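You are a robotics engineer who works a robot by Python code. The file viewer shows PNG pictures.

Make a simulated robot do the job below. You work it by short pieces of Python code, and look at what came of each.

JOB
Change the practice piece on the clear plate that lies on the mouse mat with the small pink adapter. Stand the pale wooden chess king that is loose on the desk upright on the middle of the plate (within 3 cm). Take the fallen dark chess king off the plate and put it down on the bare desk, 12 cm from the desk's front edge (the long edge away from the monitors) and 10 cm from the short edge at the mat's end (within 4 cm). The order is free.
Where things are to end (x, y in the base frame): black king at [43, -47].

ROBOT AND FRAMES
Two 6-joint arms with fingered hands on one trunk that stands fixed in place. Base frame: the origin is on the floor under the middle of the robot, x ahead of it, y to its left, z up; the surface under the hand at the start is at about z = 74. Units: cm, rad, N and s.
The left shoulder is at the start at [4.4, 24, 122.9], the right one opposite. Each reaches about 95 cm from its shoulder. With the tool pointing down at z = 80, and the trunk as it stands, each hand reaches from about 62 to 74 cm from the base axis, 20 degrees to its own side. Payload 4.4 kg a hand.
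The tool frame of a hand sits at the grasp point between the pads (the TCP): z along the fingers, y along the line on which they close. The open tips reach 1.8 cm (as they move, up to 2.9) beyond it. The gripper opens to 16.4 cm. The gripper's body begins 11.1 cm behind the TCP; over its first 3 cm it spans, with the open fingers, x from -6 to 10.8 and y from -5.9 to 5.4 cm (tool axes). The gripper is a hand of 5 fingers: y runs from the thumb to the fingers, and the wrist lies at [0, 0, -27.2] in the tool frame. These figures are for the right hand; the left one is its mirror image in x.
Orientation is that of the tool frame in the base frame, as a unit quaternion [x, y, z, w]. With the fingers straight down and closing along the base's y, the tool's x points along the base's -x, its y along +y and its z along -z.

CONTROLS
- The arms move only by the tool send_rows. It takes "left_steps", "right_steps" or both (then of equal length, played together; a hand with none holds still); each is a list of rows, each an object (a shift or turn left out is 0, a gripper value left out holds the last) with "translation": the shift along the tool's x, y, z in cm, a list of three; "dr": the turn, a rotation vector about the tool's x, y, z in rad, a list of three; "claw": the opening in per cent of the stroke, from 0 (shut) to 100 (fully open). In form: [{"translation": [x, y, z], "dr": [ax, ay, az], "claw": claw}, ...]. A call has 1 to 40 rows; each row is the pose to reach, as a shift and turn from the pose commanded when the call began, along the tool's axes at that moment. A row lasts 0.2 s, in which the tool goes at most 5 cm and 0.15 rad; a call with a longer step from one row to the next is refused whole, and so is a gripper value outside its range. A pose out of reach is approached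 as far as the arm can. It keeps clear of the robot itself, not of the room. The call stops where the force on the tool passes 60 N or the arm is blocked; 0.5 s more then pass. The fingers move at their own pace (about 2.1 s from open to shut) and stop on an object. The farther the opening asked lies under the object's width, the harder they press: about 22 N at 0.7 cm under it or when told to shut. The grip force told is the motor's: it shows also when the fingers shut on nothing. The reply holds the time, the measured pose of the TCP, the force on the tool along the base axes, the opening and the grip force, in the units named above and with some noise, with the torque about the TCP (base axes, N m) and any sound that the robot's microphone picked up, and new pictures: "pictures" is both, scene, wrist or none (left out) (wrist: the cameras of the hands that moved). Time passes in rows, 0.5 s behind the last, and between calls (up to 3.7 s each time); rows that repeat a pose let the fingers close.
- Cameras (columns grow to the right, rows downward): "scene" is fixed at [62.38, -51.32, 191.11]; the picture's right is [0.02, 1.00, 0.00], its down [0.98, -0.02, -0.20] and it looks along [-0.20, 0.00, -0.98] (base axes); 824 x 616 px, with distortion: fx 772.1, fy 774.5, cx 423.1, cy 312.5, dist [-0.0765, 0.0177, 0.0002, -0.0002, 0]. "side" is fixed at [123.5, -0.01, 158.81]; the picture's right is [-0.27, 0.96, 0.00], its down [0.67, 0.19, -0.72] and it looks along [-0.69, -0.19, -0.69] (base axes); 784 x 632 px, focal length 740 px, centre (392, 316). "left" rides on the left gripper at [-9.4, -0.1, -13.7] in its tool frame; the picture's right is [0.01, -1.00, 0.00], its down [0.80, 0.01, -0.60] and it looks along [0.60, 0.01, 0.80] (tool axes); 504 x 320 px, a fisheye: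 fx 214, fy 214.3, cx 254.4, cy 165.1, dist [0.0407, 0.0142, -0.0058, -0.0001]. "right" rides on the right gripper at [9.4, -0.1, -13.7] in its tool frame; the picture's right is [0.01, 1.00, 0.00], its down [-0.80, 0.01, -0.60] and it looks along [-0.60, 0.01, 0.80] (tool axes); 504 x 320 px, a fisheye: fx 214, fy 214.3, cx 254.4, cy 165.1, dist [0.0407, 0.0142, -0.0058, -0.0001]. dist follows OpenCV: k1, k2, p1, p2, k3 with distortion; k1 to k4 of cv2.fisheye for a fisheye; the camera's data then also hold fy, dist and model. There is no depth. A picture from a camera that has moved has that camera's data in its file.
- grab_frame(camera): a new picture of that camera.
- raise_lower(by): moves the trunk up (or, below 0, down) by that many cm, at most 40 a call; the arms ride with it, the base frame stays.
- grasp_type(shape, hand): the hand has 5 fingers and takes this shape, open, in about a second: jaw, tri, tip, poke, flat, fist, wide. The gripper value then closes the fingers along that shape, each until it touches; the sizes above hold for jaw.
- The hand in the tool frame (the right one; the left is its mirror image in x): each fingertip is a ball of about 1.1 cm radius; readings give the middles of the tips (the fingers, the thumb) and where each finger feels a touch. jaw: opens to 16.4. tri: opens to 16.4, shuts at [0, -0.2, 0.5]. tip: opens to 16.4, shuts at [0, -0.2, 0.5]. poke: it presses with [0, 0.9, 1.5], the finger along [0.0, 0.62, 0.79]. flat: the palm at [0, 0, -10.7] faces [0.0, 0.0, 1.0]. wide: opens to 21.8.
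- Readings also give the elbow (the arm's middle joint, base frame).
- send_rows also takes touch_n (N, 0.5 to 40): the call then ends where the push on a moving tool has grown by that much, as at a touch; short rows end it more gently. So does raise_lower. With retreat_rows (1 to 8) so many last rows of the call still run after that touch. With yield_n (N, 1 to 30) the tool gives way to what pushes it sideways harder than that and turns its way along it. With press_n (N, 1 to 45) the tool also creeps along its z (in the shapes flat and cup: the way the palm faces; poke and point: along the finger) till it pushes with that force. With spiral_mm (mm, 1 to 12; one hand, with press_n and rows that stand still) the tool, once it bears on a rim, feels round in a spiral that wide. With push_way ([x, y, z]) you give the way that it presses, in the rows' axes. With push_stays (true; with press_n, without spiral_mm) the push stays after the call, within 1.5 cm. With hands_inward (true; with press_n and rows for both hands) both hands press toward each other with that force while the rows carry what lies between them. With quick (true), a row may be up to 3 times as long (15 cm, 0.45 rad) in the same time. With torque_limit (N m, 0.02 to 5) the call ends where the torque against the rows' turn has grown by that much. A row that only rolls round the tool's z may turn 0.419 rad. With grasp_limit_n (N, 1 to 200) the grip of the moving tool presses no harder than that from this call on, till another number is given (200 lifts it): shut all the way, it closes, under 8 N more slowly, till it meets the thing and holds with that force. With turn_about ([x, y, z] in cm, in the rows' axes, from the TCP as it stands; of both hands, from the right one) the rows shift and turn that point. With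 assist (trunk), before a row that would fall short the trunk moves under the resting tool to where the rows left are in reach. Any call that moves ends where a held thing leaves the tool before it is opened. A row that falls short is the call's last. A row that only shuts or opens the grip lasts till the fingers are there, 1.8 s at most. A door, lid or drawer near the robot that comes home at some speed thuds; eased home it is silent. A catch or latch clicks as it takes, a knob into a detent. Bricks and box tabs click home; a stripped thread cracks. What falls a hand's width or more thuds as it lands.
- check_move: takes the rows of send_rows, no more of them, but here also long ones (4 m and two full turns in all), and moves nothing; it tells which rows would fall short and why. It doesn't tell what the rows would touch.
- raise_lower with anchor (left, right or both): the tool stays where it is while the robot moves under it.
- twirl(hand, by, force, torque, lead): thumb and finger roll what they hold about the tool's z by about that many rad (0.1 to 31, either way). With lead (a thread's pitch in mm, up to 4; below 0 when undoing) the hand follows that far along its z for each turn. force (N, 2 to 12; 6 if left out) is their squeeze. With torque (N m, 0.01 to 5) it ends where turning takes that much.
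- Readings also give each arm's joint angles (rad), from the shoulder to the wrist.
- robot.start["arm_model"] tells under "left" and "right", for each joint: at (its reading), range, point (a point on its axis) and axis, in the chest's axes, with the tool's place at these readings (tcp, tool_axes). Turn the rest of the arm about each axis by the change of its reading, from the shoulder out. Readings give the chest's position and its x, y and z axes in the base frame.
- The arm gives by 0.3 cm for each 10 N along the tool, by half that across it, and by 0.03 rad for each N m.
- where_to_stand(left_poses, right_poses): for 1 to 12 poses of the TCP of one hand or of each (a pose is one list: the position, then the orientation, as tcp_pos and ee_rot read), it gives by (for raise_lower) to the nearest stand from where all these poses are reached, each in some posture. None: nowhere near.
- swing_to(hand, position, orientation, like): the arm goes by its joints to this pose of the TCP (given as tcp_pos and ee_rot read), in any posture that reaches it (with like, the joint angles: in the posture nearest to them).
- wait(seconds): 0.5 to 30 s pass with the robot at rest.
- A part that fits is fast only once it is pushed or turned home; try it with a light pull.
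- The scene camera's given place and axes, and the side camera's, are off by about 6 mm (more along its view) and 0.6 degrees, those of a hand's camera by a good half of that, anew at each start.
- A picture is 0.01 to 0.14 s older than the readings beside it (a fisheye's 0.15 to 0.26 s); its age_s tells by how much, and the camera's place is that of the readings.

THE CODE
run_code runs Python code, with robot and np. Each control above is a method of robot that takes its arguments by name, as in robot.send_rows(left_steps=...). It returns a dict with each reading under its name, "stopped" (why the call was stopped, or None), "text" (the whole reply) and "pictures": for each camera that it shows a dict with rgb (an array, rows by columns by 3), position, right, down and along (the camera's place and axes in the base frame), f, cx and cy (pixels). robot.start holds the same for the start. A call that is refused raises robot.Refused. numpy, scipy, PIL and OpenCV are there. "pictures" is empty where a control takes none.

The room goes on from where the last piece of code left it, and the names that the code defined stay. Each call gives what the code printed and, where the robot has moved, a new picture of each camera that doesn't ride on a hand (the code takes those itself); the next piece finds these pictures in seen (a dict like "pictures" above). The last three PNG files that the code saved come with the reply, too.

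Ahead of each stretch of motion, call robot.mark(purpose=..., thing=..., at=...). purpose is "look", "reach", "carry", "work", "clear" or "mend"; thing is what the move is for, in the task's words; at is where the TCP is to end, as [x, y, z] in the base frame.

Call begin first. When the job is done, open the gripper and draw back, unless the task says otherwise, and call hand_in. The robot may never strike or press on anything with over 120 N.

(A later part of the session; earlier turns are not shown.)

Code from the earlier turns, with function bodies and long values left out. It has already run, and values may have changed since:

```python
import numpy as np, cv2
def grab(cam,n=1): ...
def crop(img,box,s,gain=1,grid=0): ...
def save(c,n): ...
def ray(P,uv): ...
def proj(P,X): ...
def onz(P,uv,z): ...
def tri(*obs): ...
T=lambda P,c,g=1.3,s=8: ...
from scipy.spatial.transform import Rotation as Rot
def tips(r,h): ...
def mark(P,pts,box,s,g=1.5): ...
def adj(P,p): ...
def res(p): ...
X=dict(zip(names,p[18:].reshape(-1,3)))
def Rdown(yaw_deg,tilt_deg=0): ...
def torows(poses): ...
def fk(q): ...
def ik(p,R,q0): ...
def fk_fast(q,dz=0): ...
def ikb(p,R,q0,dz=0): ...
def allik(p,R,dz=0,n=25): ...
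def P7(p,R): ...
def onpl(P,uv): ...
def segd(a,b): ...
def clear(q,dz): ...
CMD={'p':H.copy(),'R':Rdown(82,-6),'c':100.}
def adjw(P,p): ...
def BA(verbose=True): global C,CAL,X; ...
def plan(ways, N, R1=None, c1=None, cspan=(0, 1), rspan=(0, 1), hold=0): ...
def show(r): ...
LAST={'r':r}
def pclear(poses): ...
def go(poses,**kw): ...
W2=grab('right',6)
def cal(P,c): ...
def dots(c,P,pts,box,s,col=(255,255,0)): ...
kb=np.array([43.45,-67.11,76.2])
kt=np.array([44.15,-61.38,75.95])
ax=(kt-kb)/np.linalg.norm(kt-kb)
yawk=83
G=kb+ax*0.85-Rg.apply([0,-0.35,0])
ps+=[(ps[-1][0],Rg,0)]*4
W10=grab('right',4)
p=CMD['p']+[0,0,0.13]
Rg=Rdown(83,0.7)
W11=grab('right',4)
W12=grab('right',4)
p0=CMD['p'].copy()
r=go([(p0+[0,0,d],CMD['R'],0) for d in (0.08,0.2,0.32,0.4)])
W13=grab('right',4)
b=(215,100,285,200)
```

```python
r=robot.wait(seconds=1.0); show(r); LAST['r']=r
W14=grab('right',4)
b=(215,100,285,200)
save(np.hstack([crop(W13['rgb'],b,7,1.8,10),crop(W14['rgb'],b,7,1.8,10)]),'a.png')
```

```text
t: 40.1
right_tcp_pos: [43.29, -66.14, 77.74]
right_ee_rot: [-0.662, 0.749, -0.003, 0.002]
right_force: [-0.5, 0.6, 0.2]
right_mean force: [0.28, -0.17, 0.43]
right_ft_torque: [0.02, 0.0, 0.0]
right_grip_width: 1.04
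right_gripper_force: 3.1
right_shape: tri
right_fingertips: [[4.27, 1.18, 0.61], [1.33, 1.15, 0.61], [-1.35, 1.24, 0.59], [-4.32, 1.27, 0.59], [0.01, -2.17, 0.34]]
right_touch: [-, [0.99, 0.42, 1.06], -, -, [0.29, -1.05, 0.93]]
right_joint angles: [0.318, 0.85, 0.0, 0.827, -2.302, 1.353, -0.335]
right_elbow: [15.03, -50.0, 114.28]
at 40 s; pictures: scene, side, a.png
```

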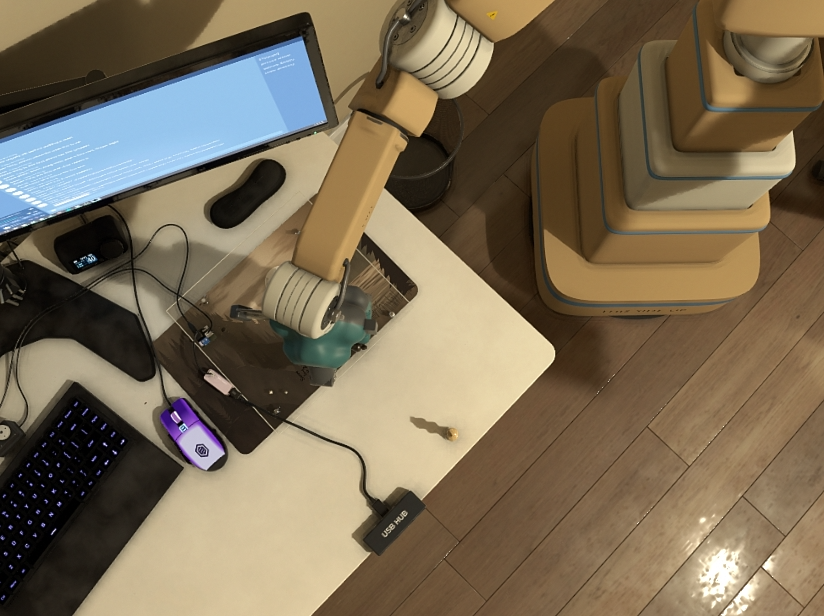

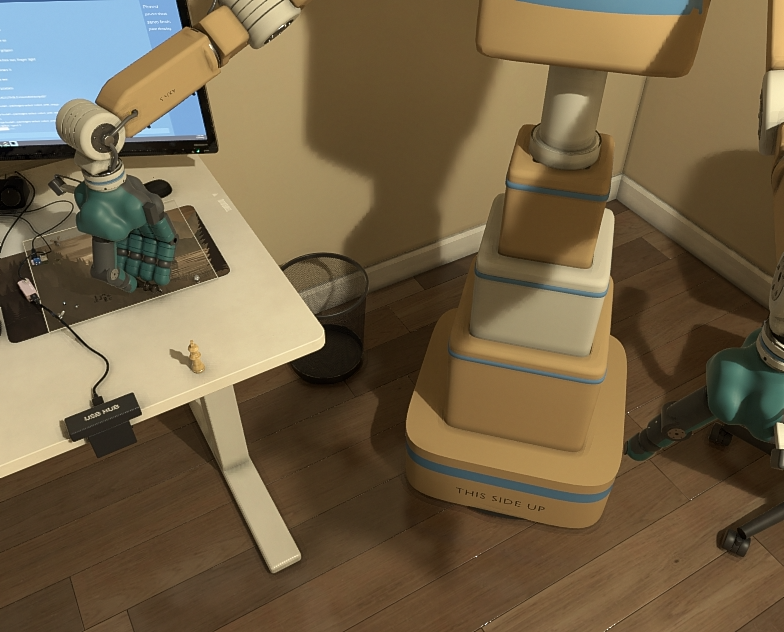

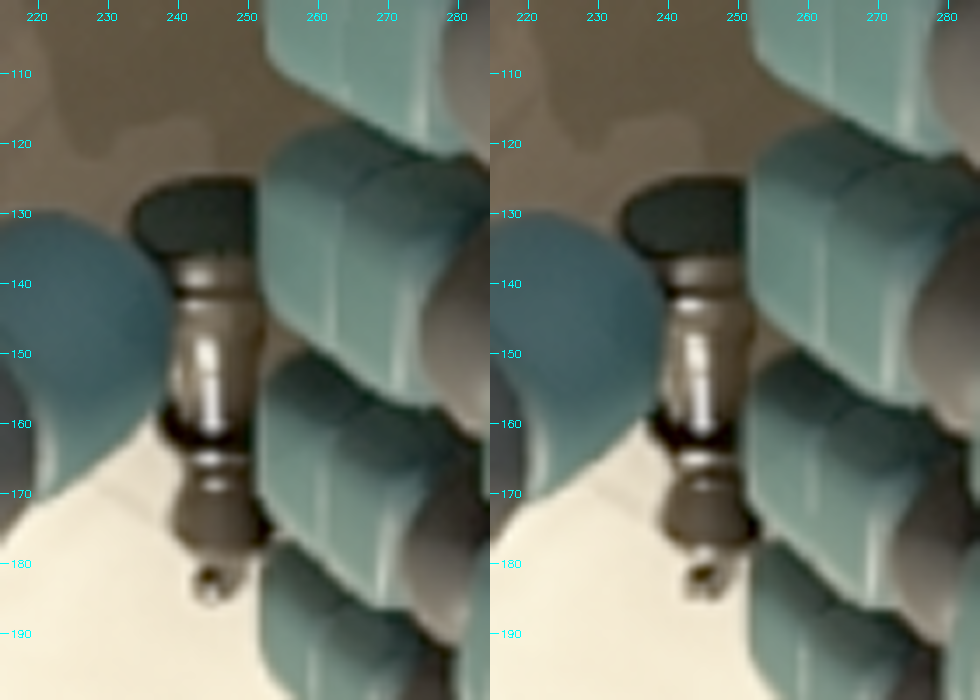

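```python
def ony(P,uv,y):
    o,d=ray(P,uv); return o+d*(y-o[1])/d[1]
def basev(W):
    g=W['rgb'].mean(2); col=g[118:142,241:247].mean(1); vs=np.arange(118,142)
    d=np.diff(col); i=np.argmin(d[:12]); w=np.clip(-d[i-1:i+2],0,None); return (vs[i-1:i+2]+.5)@w/w.sum()
for nm,W in [('W10',W10),('W11',W11),('W12',W12),('W13',W13),('W14',W14)]:
    Wc=cal(W,'w'); v=basev(W); print(nm,Wc['position'],round(v,2),onz(Wc,(244.5,v),75.15),ony(Wc,(244.5,v),-67.15))
# shift of the mat's print between pictures
for A_,B_ in [(W12,W14),(W13,W14)]:
    a_=A_['rgb'][60:115,120:235].mean(2).astype(np.float32); b_=B_['rgb'][60:115,120:235].mean(2).astype(np.float32)
    sh=cv2.phaseCorrelate(a_,b_,cv2.createHanningWindow(a_.shape[::-1],cv2.CV_32F))[0]
    Pm=onz(cal(A_,'w'),(178,88),75.0); print('seen',np.round(sh,2),'expected',proj(cal(B_,'w'),Pm)-[178,88])
```

```text
W10 [ 42.15 -74.98  91.27] 125.8 [ 43.62 -67.12  75.15] [ 43.61 -67.15  75.21]
W11 [ 41.93 -74.99  91.32] 125.73 [ 43.66 -67.07  75.15] [ 43.64 -67.15  75.31]
W12 [ 41.9  -74.99  91.37] 124.92 [ 43.61 -67.12  75.15] [ 43.61 -67.15  75.2 ]
W13 [ 41.92 -75.08  91.81] 124.76 [ 43.67 -67.03  75.15] [ 43.65 -67.15  75.39]
W14 [ 41.9  -75.09  91.81] 124.7 [ 43.66 -67.05  75.15] [ 43.64 -67.15  75.36]
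seen [ 1.96 -1.05] expected [ 2.03 -0.34]
seen [-0.37 -0.74] expected [-0.16  0.16]
at 40 s; pictures: none, as the robot has not moved
```

```python
robot.mark(purpose='carry',thing='dark chess king',at=[42.5,-47.9,76.3])
r=go(plan([CMD['p']+[0,0,1.3]],6))
W15=grab('right',4)
b=(215,100,285,200)
save(np.hstack([crop(W14['rgb'],b,7,1.8,10),crop(W15['rgb'],b,7,1.8,10)]),'a.png')
Dn=grab('side',6); save(crop(Dn['rgb'],(100,240,190,310),9,1.7,10),'b.png')
```

```text
stopped: stopped in row 4 (right hand): the held thing left the tool; the commanded pose is now the measured one cmd [ 43.31 -66.15  78.14]
t: 41.2
right_tcp_pos: [43.31, -66.15, 78.14]
right_ee_rot: [-0.662, 0.749, -0.003, 0.002]
right_force: [0.5, 0.9, -0.6]
right_ft_torque: [-0.01, 0.0, 0.01]
right_grip_width: 0.36
right_gripper_force: 0.0
right_shape: tri
right_fingertips: [[4.29, 0.81, 0.63], [1.37, 0.79, 0.59], [-1.44, 0.71, 0.57], [-4.27, 0.79, 0.63], [0.03, -1.92, 0.26]]
right_touch: [-, [1.0, 0.11, 1.34], -, -, [0.32, -0.99, 1.31]]
right_joint angles: [0.311, 0.857, 0.0, 0.85, -2.297, 1.365, -0.325]
right_elbow: [14.73, -50.1, 114.01]
right joints allow a turn about the tool's z of: [3.316, -2.618]
stopped in row 4 (right hand): the held thing left the tool; the commanded pose is now the measured one
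at 41 s; pictures: scene, side, a.png, b.png
```

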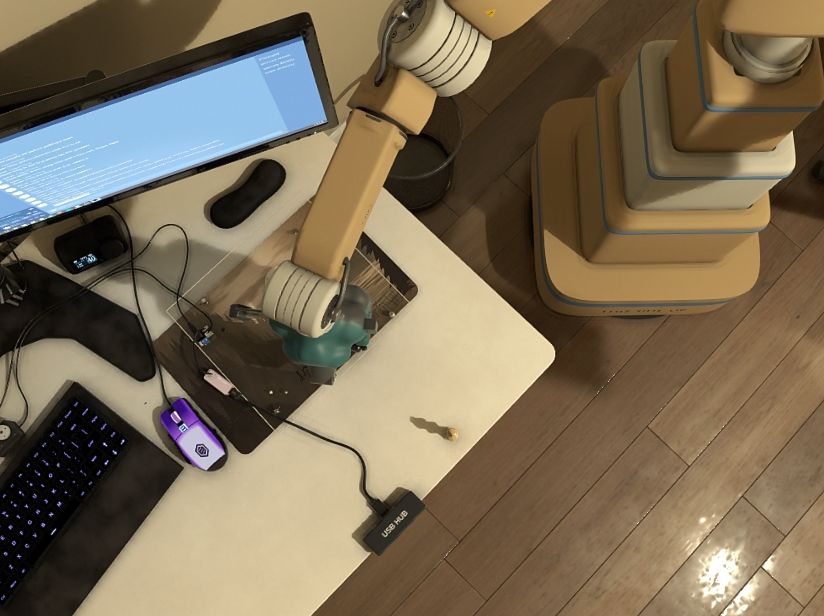

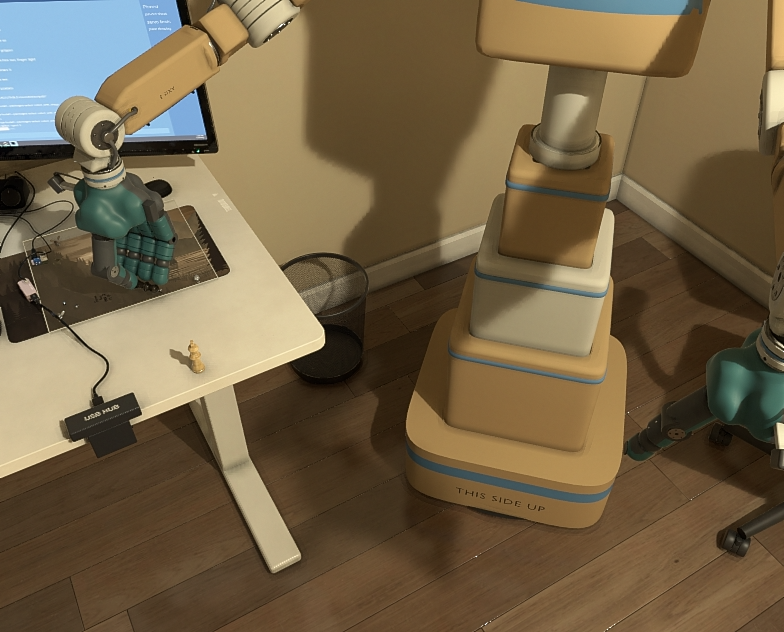

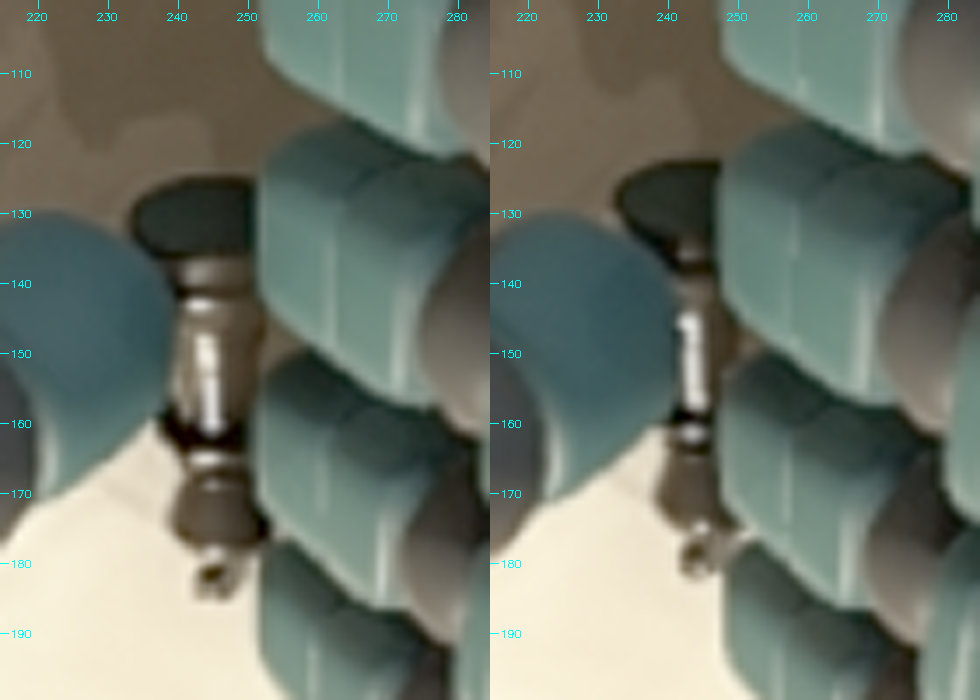

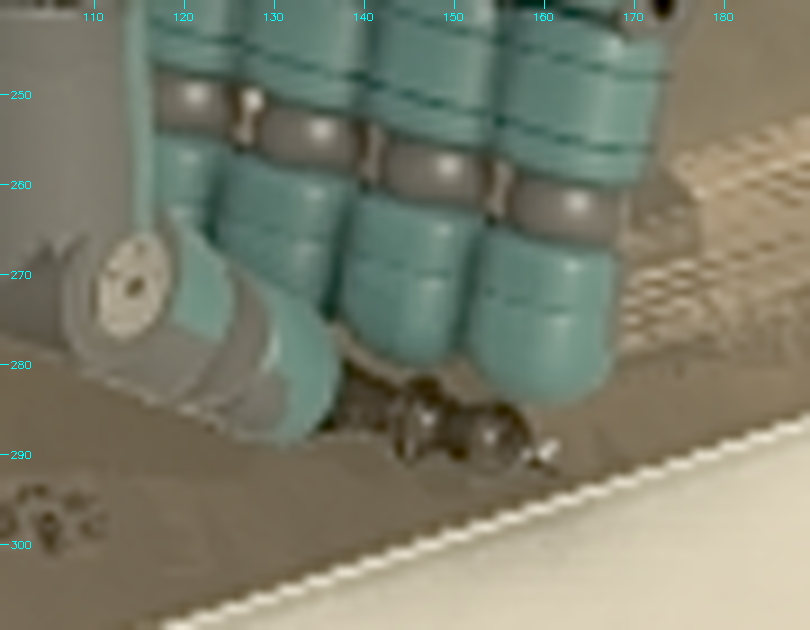

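```python
Bc,Cc=X['B'].copy(),X['C'].copy(); Bc[2]=Cc[2]=75.07
eu=(Cc-Bc)/np.linalg.norm(Cc-Bc); en=np.array([-eu[1],eu[0],0]); print(eu,en)
def sd_(p): return np.array([(np.array(p)-Bc)@eu,(np.array(p)-Bc)@en])
def fromsd(s,d,z): p=Bc+eu*s+en*d; p[2]=z; return p
line=[Bc+eu*s for s in np.arange(0,28,1.5)]
b=(100,30,320,200); c1=dots(crop(W2['rgb'],b,4,0.5,10),cal(W2,'w'),line,b,4,(255,0,0))
W15=grab('right',10)
b=(100,60,320,230); c2=dots(crop(W15['rgb'],b,4,0.7,10),cal(W15,'w'),line,b,4,(255,0,0))
save(np.vstack([c1,c2]),'a.png')
W15c=cal(W15,'w'); kb,kt=[onz(W15c,uv,z) for uv,z in zip([(244,127.7),(244.3,179)],(76.15,75.9))]; print(kb,kt,sd_(kb),sd_(kt))
```

```text
[ 0.68 -0.73  0.  ] [0.73 0.68 0.  ]
[ 43.66 -66.96  76.15] [ 44.42 -61.17  75.9 ] [13.5 -4.5] [9.8  0.01]
at 41 s; pictures: a.png
```

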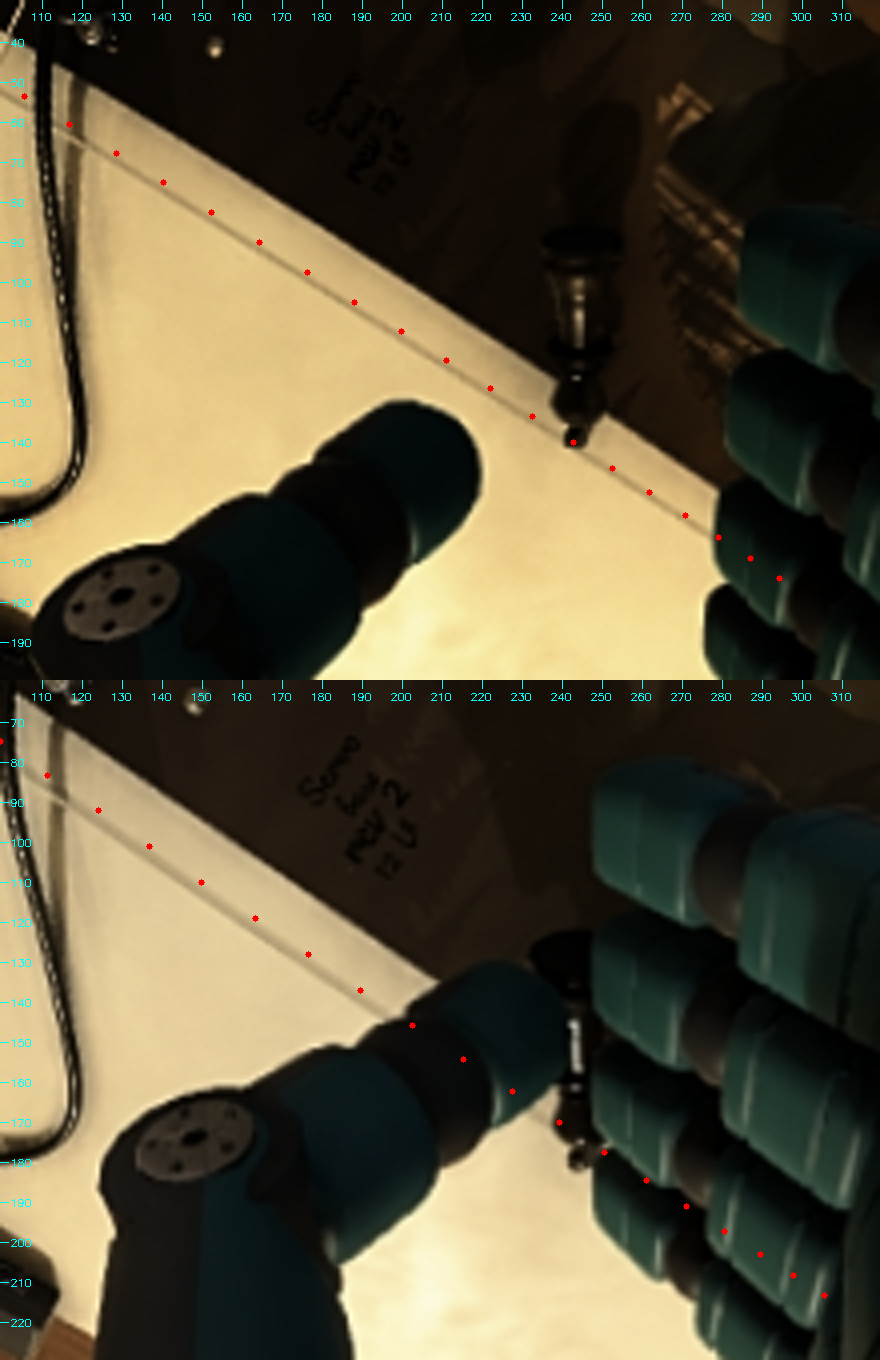

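```python
robot.mark(purpose='mend',thing='fallen dark chess king',at=[45.3,-63.0,77.2])
ax=(kt-kb)/np.linalg.norm(kt-kb); wst=kb+ax*2.4; print(wst,sd_(wst))
R0=Rdown(82.5,0); G=wst-R0.apply([0,-0.25,0]); p0=CMD['p']
ps=[(np.array([p0[0],p0[1],78.2]),R0,16),
    (np.array([*(p0[:2]*.7+G[:2]*.3),78.2]),R0,16),
    (np.array([*(p0[:2]*.2+G[:2]*.8),77.9]),R0,16),
    (np.array([*G[:2],77.45]),R0,16),
    (np.array([*G[:2],77.25]),R0,12),
    (np.array([*G[:2],77.25]),R0,8)]
w1=fromsd(sd_(wst)[0],-0.5,76); N=10
for i in range(1,N+1):
    s=(1-np.cos(np.pi*i/N))/2; R_=Rdown(82.5+(126-82.5)*s,0)
    w=wst+(w1-wst)*s**1.3; p=w-R_.apply([0,-0.25,0]); p[2]=77.25
    ps.append((p,R_,8))
print(ps[-1][0],pclear(ps))
r=go(ps,grasp_limit_n=8)
print([sd_(t) for t in tips(r,'right')])
W16=grab('right',6); W16c=cal(W16,'w')
b=(190,90,310,220); save(dots(crop(W16['rgb'],b,7,1.2,10),W16c,line,b,7,(255,0,0)),'a.png')
```

```text
[ 43.97 -64.58  76.05] [11.98 -2.65]
[ 45.33 -63.26  77.25] (np.float64(13.4), np.float64(0.0), array([ 0.4 ,  0.78,  0.  ,  0.77, -2.38,  1.36, -1.07]))
stopped: None cmd [ 45.33 -63.26  77.25]
t: 45.6
right_tcp_pos: [45.09, -63.29, 77.2]
right_ee_rot: [0.891, -0.454, -0.002, 0.0]
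right_force: [0.1, -0.9, 0.7]
right_ft_torque: [0.01, -0.02, 0.04]
right_grip_width: 1.27
right_gripper_force: 1.0
right_shape: tri
right_fingertips: [[4.31, 1.79, 0.65], [1.38, 1.61, 0.58], [-1.41, 1.77, 0.61], [-4.31, 1.66, 0.6], [0.01, -1.99, 0.32]]
right_joint angles: [0.354, 0.798, 0.0, 0.84, -2.363, 1.381, -1.04]
right_elbow: [16.39, -48.7, 113.48]
right joints allow a turn about the tool's z of: [4.014, -1.92]
[array([15.86, -3.25]), array([12.97, -2.71]), array([10.18, -2.53]), array([ 7.32, -2.06]), array([12.06,  1.03])]
at 46 s; pictures: scene, side, a.png
```

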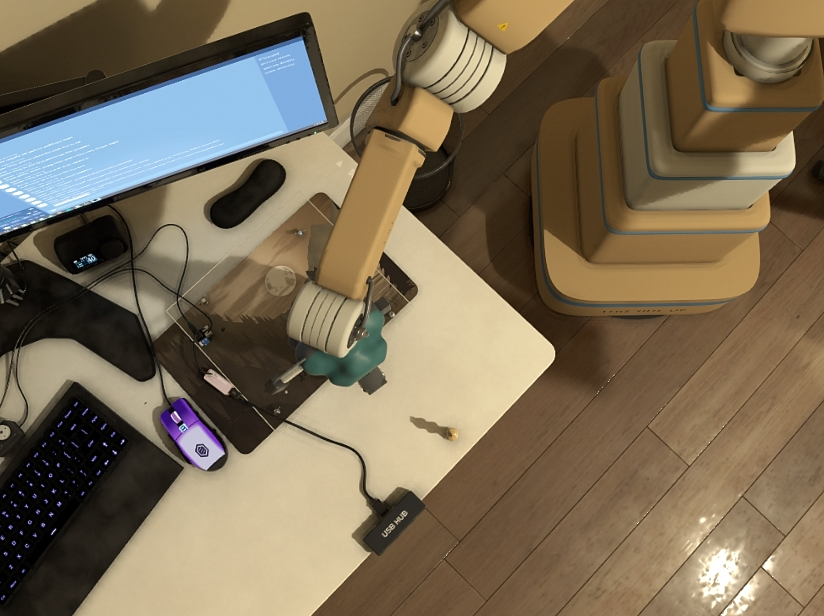

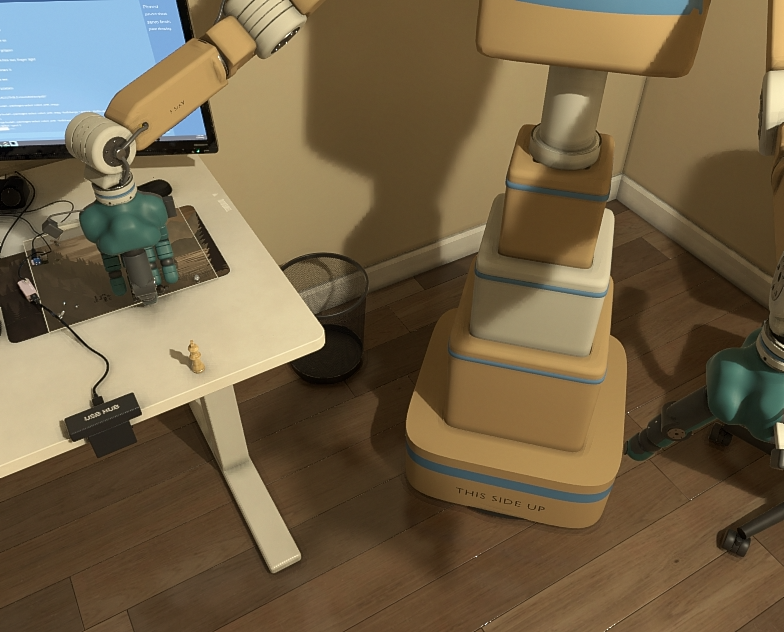

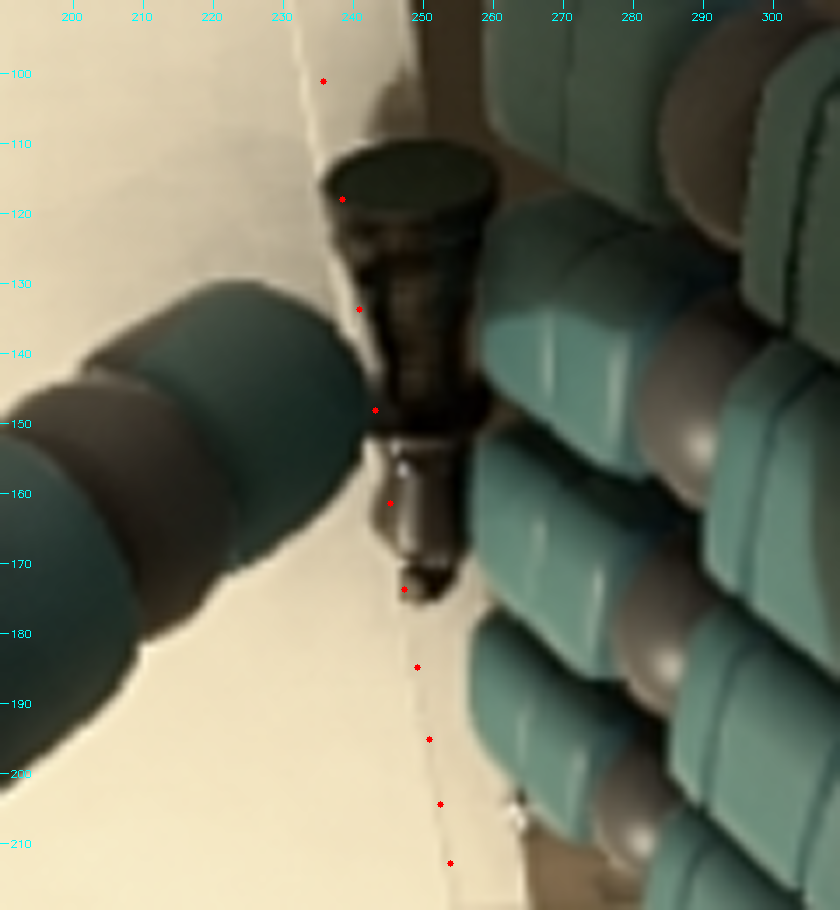

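```python
kb,kc,kt=[onz(W16c,uv,z) for uv,z in zip([(248.3,114.7),(249.5,147.5),(250,174)],(76.15,76.0,75.9))]
print(kb,kc,kt,sd_(kb),sd_(kc),sd_(kt))
print('edge',[sd_(onz(W16c,uv,75.07)) for uv in [(232.5,100),(237,130),(249.5,195),(252.5,212)]])
Rm=Rot.from_quat(r['right_ee_rot']); pm=np.array(r['right_tcp_pos']); print([Rm.inv().apply(k-pm) for k in (kb,kc,kt)])
for tl_ in (-10,-13,-15):
    R_=Rdown(127,tl_)
    for yf,yt in [(1.9,-2.4),(1.4,-2.15)]:
        print(tl_,yf,R_.apply([0,yf,.68])[2].round(2),R_.apply([0,yt,.32])[2].round(2), (R_.apply([0,yf,.68])@en).round(2),(R_.apply([0,yt,.32])@en).round(2))
    print(pclear([(np.array([45.6,-63,76.7]),R_,0)]))
```

```text
[ 46.72 -65.01  76.15] [ 44.82 -62.58  76.  ] [ 43.01 -60.19  75.9 ] [14.17 -0.93] [11.1  -0.66] [ 8.12 -0.35]
edge [array([15.12,  0.24]), array([12.39,  0.28]), array([4.53, 0.14]), array([1.68, 0.13])]
[array([ 2.35, -0.31,  1.04]), array([-0.73, -0.2 ,  1.2 ]), array([-3.73, -0.14,  1.31])]
-10 1.9 -0.34 -0.73 -1.98 2.3
-10 1.4 -0.43 -0.69 -1.49 2.05
(np.float64(20.0), np.float64(0.0), array([ 0.53,  0.71,  0.  ,  0.62, -2.63,  1.4 , -1.05]))
-13 1.9 -0.24 -0.85 -1.99 2.25
-13 1.4 -0.35 -0.8 -1.51 2.01
(np.float64(21.4), np.float64(0.0), array([ 0.57,  0.68,  0.  ,  0.55, -2.71,  1.41, -1.05]))
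-15 1.9 -0.17 -0.93 -2.0 2.22
-15 1.4 -0.29 -0.87 -1.52 1.98
(np.float64(22.4), np.float64(0.0), array([ 0.61,  0.67,  0.  ,  0.5 , -2.75,  1.4 , -1.05]))
at 46 s; pictures: none, as the robot has not moved
```

```python
tgt=fromsd(11.8,-0.36,76.72)
ps=plan([tgt],7,R1=Rdown(128,-13.5),c1=10.5,cspan=(0,.4))
print(robot.check_move(right_steps=torows(ps))['text'])
r=go(ps,touch_n=2.5)
tt=tips(r,'right'); print([np.r_[sd_(t),t[2]] for t in tt], sd_(r['right_tcp_pos']))
W17=grab('right',6); W17c=cal(W17,'w')
b=(190,90,310,220); save(dots(crop(W17['rgb'],b,7,1.2,10),W17c,[l+en*.22 for l in line],b,7,(255,0,0)),'a.png')
```

```text
every row is in reach
right fingertips at the last pose, as now bent (base frame): [[46.7, -67.5, 76.5], [44.9, -65.2, 76.5], [43.2, -63.0, 76.5], [41.4, -60.7, 76.5], [46.9, -61.8, 75.9]]
stopped: None cmd [ 45.52 -62.89  76.72]
t: 47.4
right_tcp_pos: [45.41, -62.96, 76.58]
right_ee_rot: [0.892, -0.436, -0.051, 0.105]
right_force: [0.0, 0.4, 0.3]
right_ft_torque: [-0.02, 0.01, -0.01]
right_grip_width: 1.82
right_gripper_force: 0.0
right_shape: tri
right_fingertips: [[4.32, 1.99, 0.64], [1.45, 2.01, 0.63], [-1.45, 2.06, 0.61], [-4.32, 1.93, 0.59], [0.02, -2.28, 0.33]]
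right_joint angles: [0.503, 0.693, 0.0, 0.691, -2.688, 1.461, -1.025]
right_elbow: [21.4, -45.19, 113.45]
right joints allow a turn about the tool's z of: [4.014, -1.92]
[array([15.9 , -2.95, 76.42]), array([13.04, -2.71, 76.43]), array([10.14, -2.49, 76.46]), array([ 7.3 , -2.1 , 76.45]), array([11.99,  1.64, 75.73])] [11.78 -0.49]
at 47 s; pictures: scene, side, a.png
```

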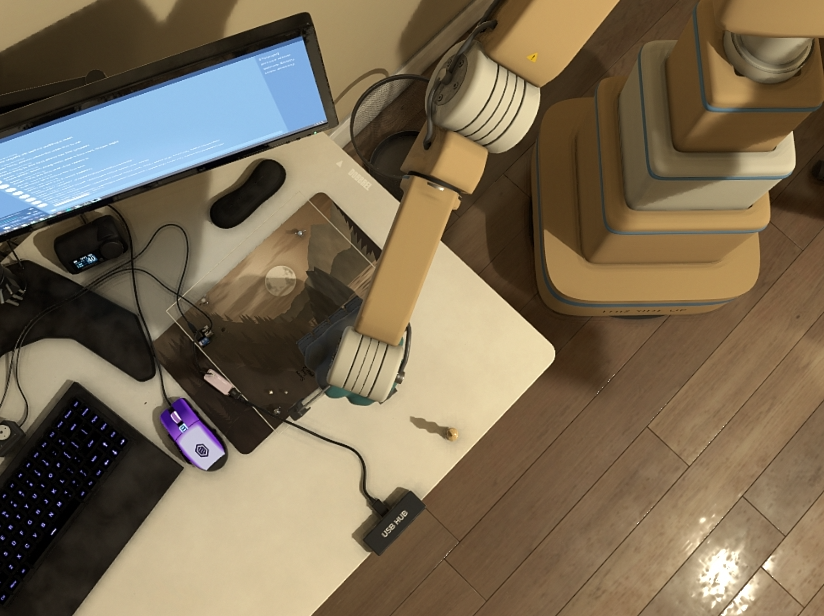

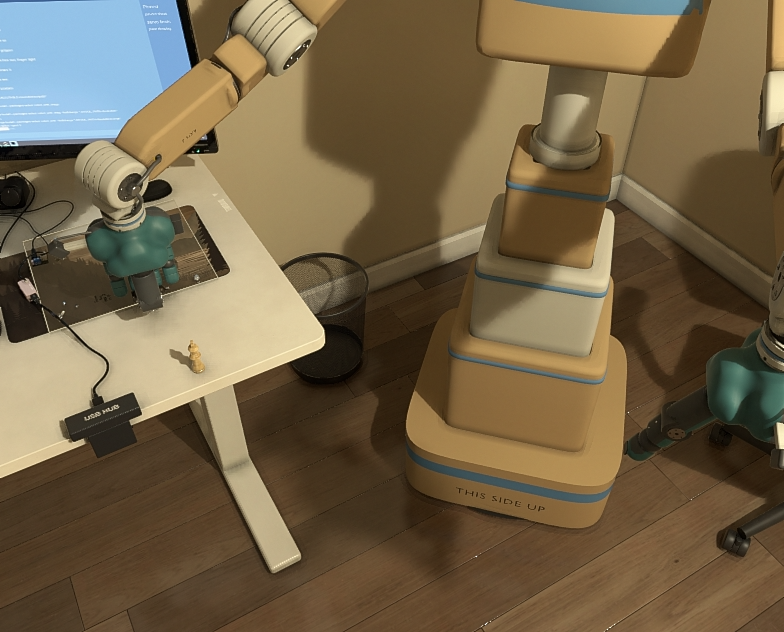

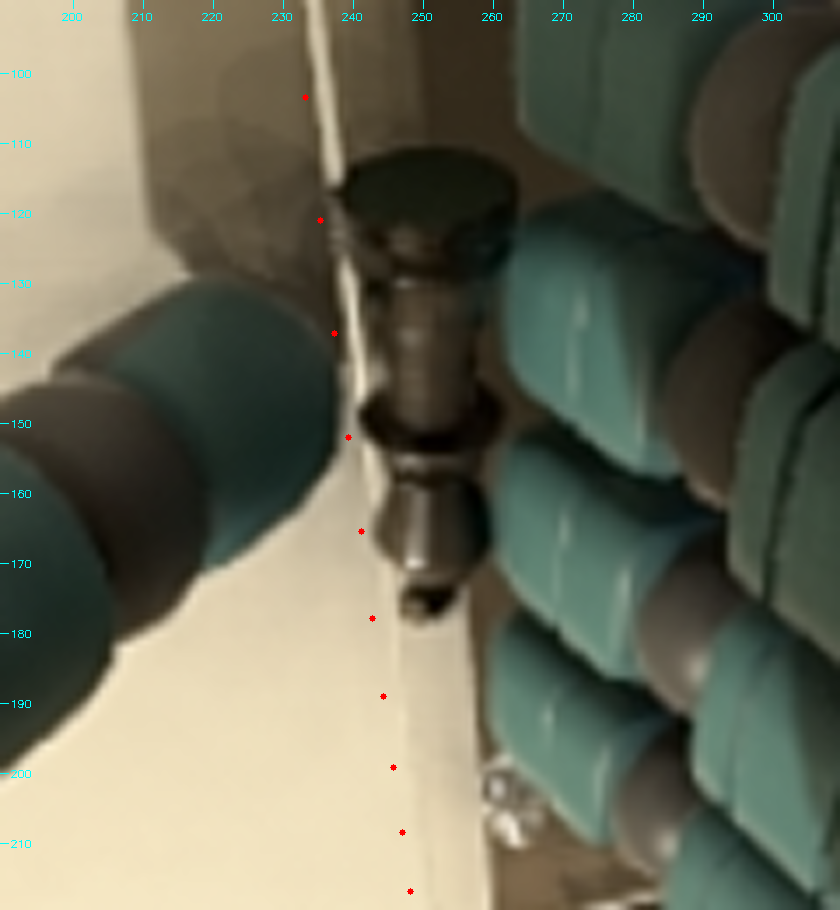

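```python
p=CMD['p']+[0,0,0.03]
r=go([(p,CMD['R'],0),(p,CMD['R'],0)],grasp_limit_n=8)
tt=tips(r,'right'); print([np.r_[sd_(t),t[2]] for t in tt], sd_(r['right_tcp_pos']))
W18=grab('right',6); W18c=cal(W18,'w')
b=(190,90,310,220); save(crop(W18['rgb'],b,7,1.2,10),'a.png')
```

```text
stopped: None cmd [ 45.52 -62.89  76.75]
t: 48.5
right_tcp_pos: [45.4, -62.98, 76.62]
right_ee_rot: [0.892, -0.436, -0.051, 0.105]
right_force: [-0.6, -1.1, 2.1]
right_ft_torque: [0.03, 0.01, 0.03]
right_grip_width: 1.06
right_gripper_force: 0.1
right_shape: tri
right_fingertips: [[4.26, 1.64, 0.65], [1.37, 1.62, 0.7], [-1.34, 1.56, 0.73], [-4.36, 1.57, 0.73], [0.06, -2.18, 0.4]]
right_touch: [-, [1.55, 0.58, 0.63], [-1.84, 0.75, 0.76], -, [-0.35, -0.97, 0.6]]
right_joint angles: [0.503, 0.693, 0.0, 0.691, -2.688, 1.461, -1.025]
right_elbow: [21.4, -45.19, 113.45]
right joints allow a turn about the tool's z of: [4.014, -1.92]
[array([15.87, -2.63, 76.37]), array([13.  , -2.36, 76.32]), array([10.3 , -2.07, 76.27]), array([ 7.29, -1.81, 76.27]), array([12.03,  1.51, 75.73])] [11.79 -0.51]
at 49 s; pictures: scene, side, a.png
```

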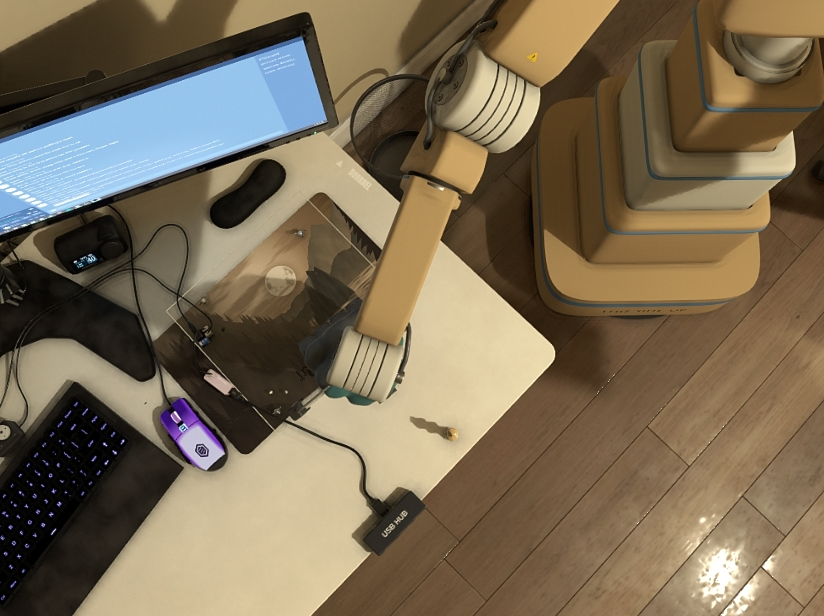

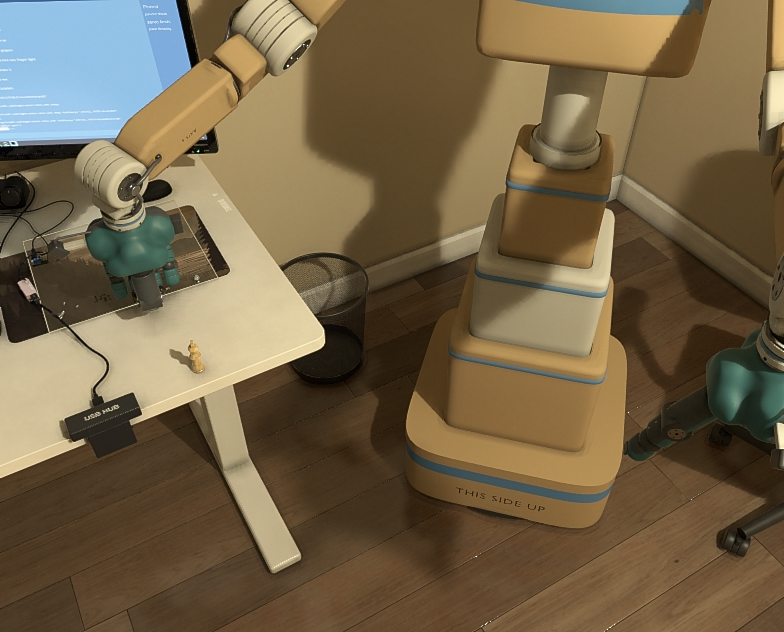

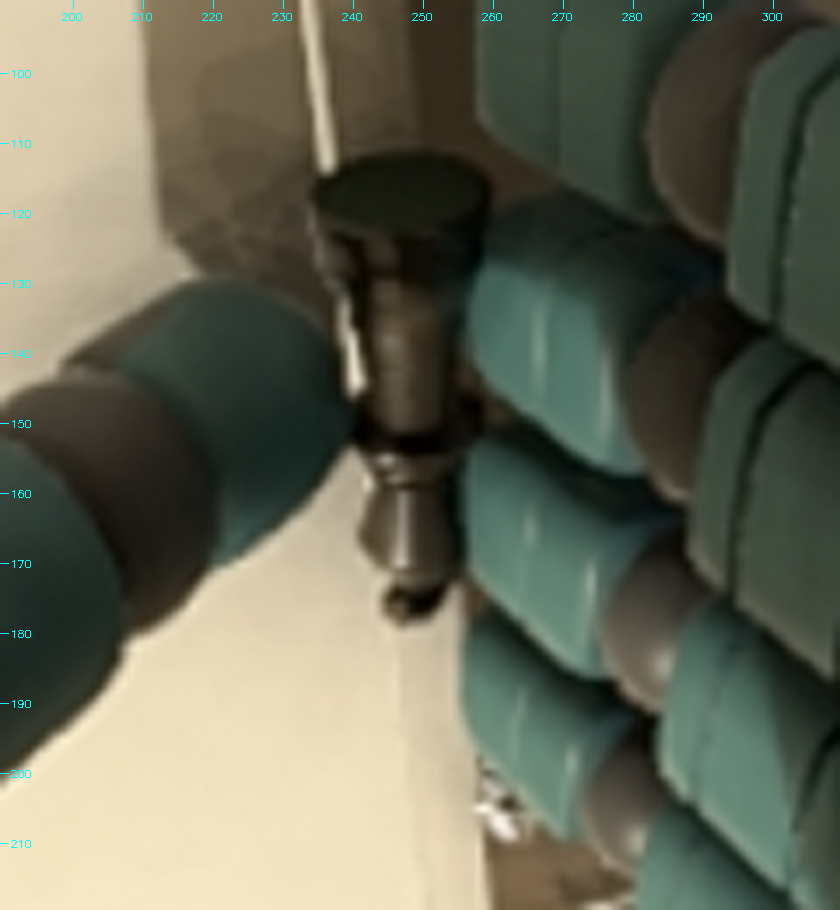

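```python
r=robot.wait(seconds=0.6); show(r); LAST['r']=r
W19=grab('right',4)
robot.mark(purpose='carry',thing='dark chess king',at=[43.0,-47.0,76.0])
r=go(plan([CMD['p']+[0,0.15,2.0]],6))
W20=grab('right',4)
b=(215,95,285,195)
save(np.hstack([crop(W19['rgb'],b,7,1.5,10),crop(W20['rgb'],b,7,1.5,10)]),'a.png')
```

```text
t: 49.1
right_tcp_pos: [45.42, -62.96, 76.59]
right_ee_rot: [0.892, -0.436, -0.051, 0.105]
right_force: [-0.1, -0.7, 2.4]
right_mean force: [-0.23, -0.82, 1.52]
right_ft_torque: [0.01, -0.03, -0.02]
right_grip_width: 1.01
right_gripper_force: 8.5
right_shape: tri
right_fingertips: [[4.33, 1.52, 0.71], [1.45, 1.49, 0.68], [-1.49, 1.57, 0.68], [-4.24, 1.5, 0.66], [-0.04, -2.06, 0.29]]
right_touch: [-, [1.6, 0.6, 0.54], [-1.75, 0.61, 0.82], -, [-0.37, -0.91, 0.55]]
right_joint angles: [0.504, 0.693, 0.0, 0.691, -2.688, 1.461, -1.025]
right_elbow: [21.4, -45.19, 113.45]
stopped: None cmd [ 45.52 -62.74  78.75]
t: 50.8
right_tcp_pos: [45.4, -62.87, 78.73]
right_ee_rot: [0.892, -0.436, -0.051, 0.105]
right_force: [-0.2, -0.7, 0.1]
right_ft_torque: [0.0, 0.01, 0.01]
right_grip_width: 1.0
right_gripper_force: 8.2
right_shape: tri
right_fingertips: [[4.35, 1.45, 0.67], [1.45, 1.49, 0.68], [-1.49, 1.57, 0.68], [-4.38, 1.39, 0.71], [0.03, -1.97, 0.29]]
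right_touch: [-, [1.44, 0.45, 0.7], [-1.67, 0.61, 0.81], -, [-0.16, -0.86, 0.55]]
right_joint angles: [0.471, 0.717, 0.0, 0.799, -2.665, 1.534, -0.997]
right_elbow: [20.32, -45.79, 113.18]
right joints allow a turn about the tool's z of: [4.014, -1.92]
at 51 s; pictures: scene, side, a.png
```

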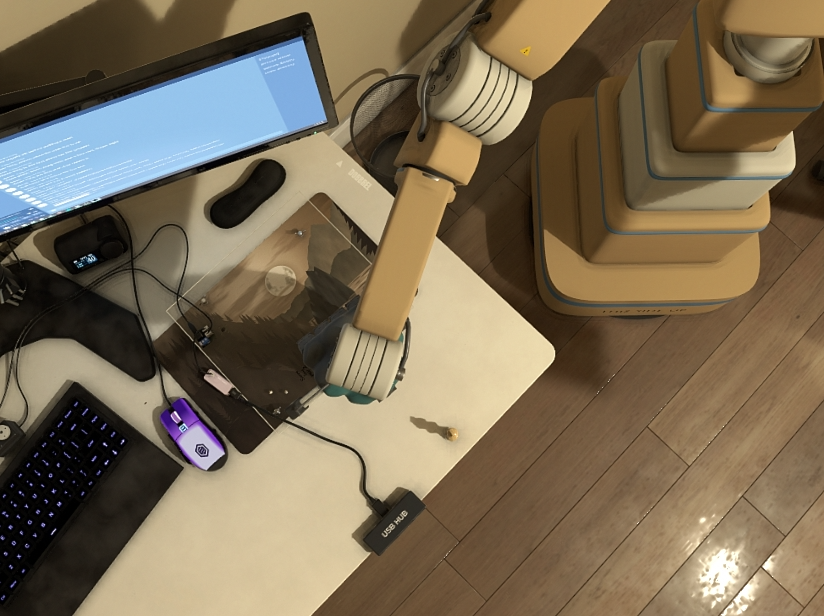

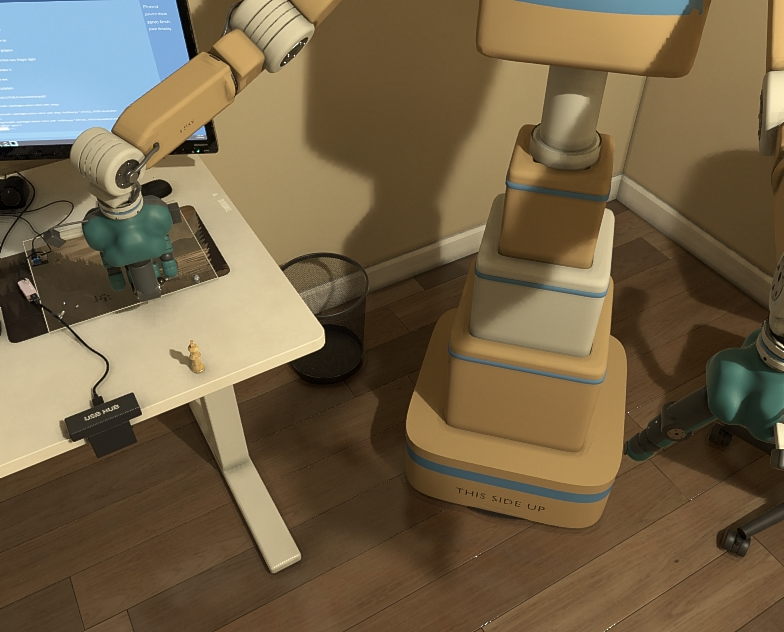

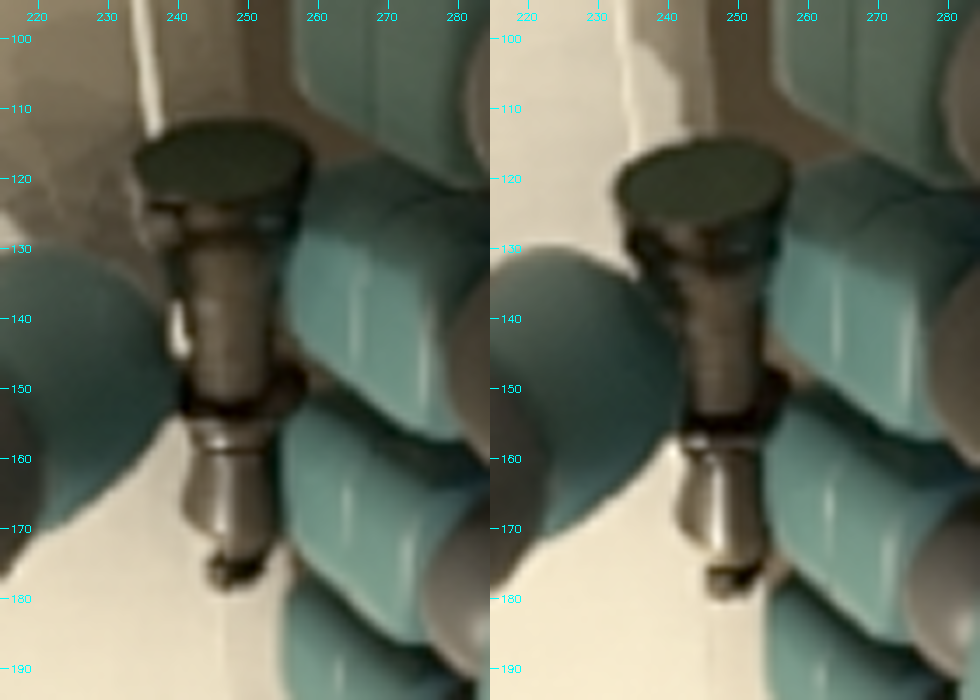

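```python
ps=plan([(45,-58,80.5),(43,-47.1,80.5),(43,-47.1,76.9)],12,R1=Rdown(112,0))
print(np.array([p for p,_,_ in ps]),pclear(ps))
r=go(ps)
if not r['stopped']:
    r=go([(np.array([43,-47.1,z]),CMD['R'],0) for z in (76.6,76.35,76.15,76.0,75.88,75.76,75.64)],touch_n=2)
W21=grab('right',4)
save(crop(W21['rgb'],(170,70,340,230),5,1.2,0),'a.png')
```

```text
[[ 45.49 -62.46  78.85]
 [ 45.39 -61.65  79.09]
 [ 45.21 -60.33  79.4 ]
 [ 44.95 -58.59  79.67]
 [ 44.63 -56.56  79.85]
 [ 44.27 -54.37  79.89]
 [ 43.9  -52.18  79.74]
 [ 43.55 -50.17  79.39]
 [ 43.26 -48.53  78.79]
 [ 43.07 -47.47  77.96]
 [ 43.   -47.12  77.19]
 [ 43.   -47.1   76.9 ]] (np.float64(17.9), np.float64(0.0), array([ 0.15,  0.6 ,  0.  ,  1.4 , -2.55,  1.57, -0.43]))
stopped: None cmd [ 43.  -47.1  76.9]
t: 53.7
right_tcp_pos: [42.87, -47.07, 76.81]
right_ee_rot: [0.831, -0.557, -0.001, -0.001]
right_force: [0.0, 0.3, 0.1]
right_ft_torque: [-0.02, -0.04, -0.03]
right_grip_width: 0.99
right_gripper_force: 5.2
right_shape: tri
right_fingertips: [[4.31, 1.33, 0.6], [1.42, 1.47, 0.6], [-1.47, 1.41, 0.57], [-4.37, 1.46, 0.64], [0.03, -1.97, 0.29]]
right_touch: [-, [1.55, 0.51, 0.72], [-1.73, 0.57, 0.78], -, [-0.07, -1.02, 0.58]]
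right_joint angles: [0.129, 0.606, 0.0, 1.445, -2.539, 1.58, -0.422]
right_elbow: [9.44, -44.43, 106.66]
right joints allow a turn about the tool's z of: [3.316, -2.443]
stopped: stopped in row 5 (right hand): the force on the tool changed by as much as was asked; the commanded pose now lies on the row's line, as far along as the tool got cmd [ 42.82 -47.12  76.06]
t: 55.3
right_tcp_pos: [42.82, -47.12, 76.06]
right_ee_rot: [0.831, -0.557, -0.001, -0.001]
right_force: [-0.3, 0.7, 0.0]
right_ft_torque: [0.0, -0.02, 0.02]
right_grip_width: 0.94
right_gripper_force: 5.8
right_shape: tri
right_fingertips: [[4.31, 1.33, 0.6], [1.42, 1.47, 0.6], [-1.47, 1.41, 0.57], [-4.37, 1.46, 0.64], [0.03, -1.97, 0.29]]
right_touch: [-, [1.52, 0.55, 0.69], [-1.76, 0.48, 0.75], -, [-0.08, -1.02, 0.52]]
right_joint angles: [0.131, 0.595, 0.0, 1.421, -2.55, 1.562, -0.435]
right_elbow: [9.4, -43.97, 106.58]
right joints allow a turn about the tool's z of: [3.316, -2.443]
stopped in row 5 (right hand): the force on the tool changed by as much as was asked; the commanded pose now lies on the row's line, as far along as the tool got
at 55 s; pictures: scene, side, a.png
```

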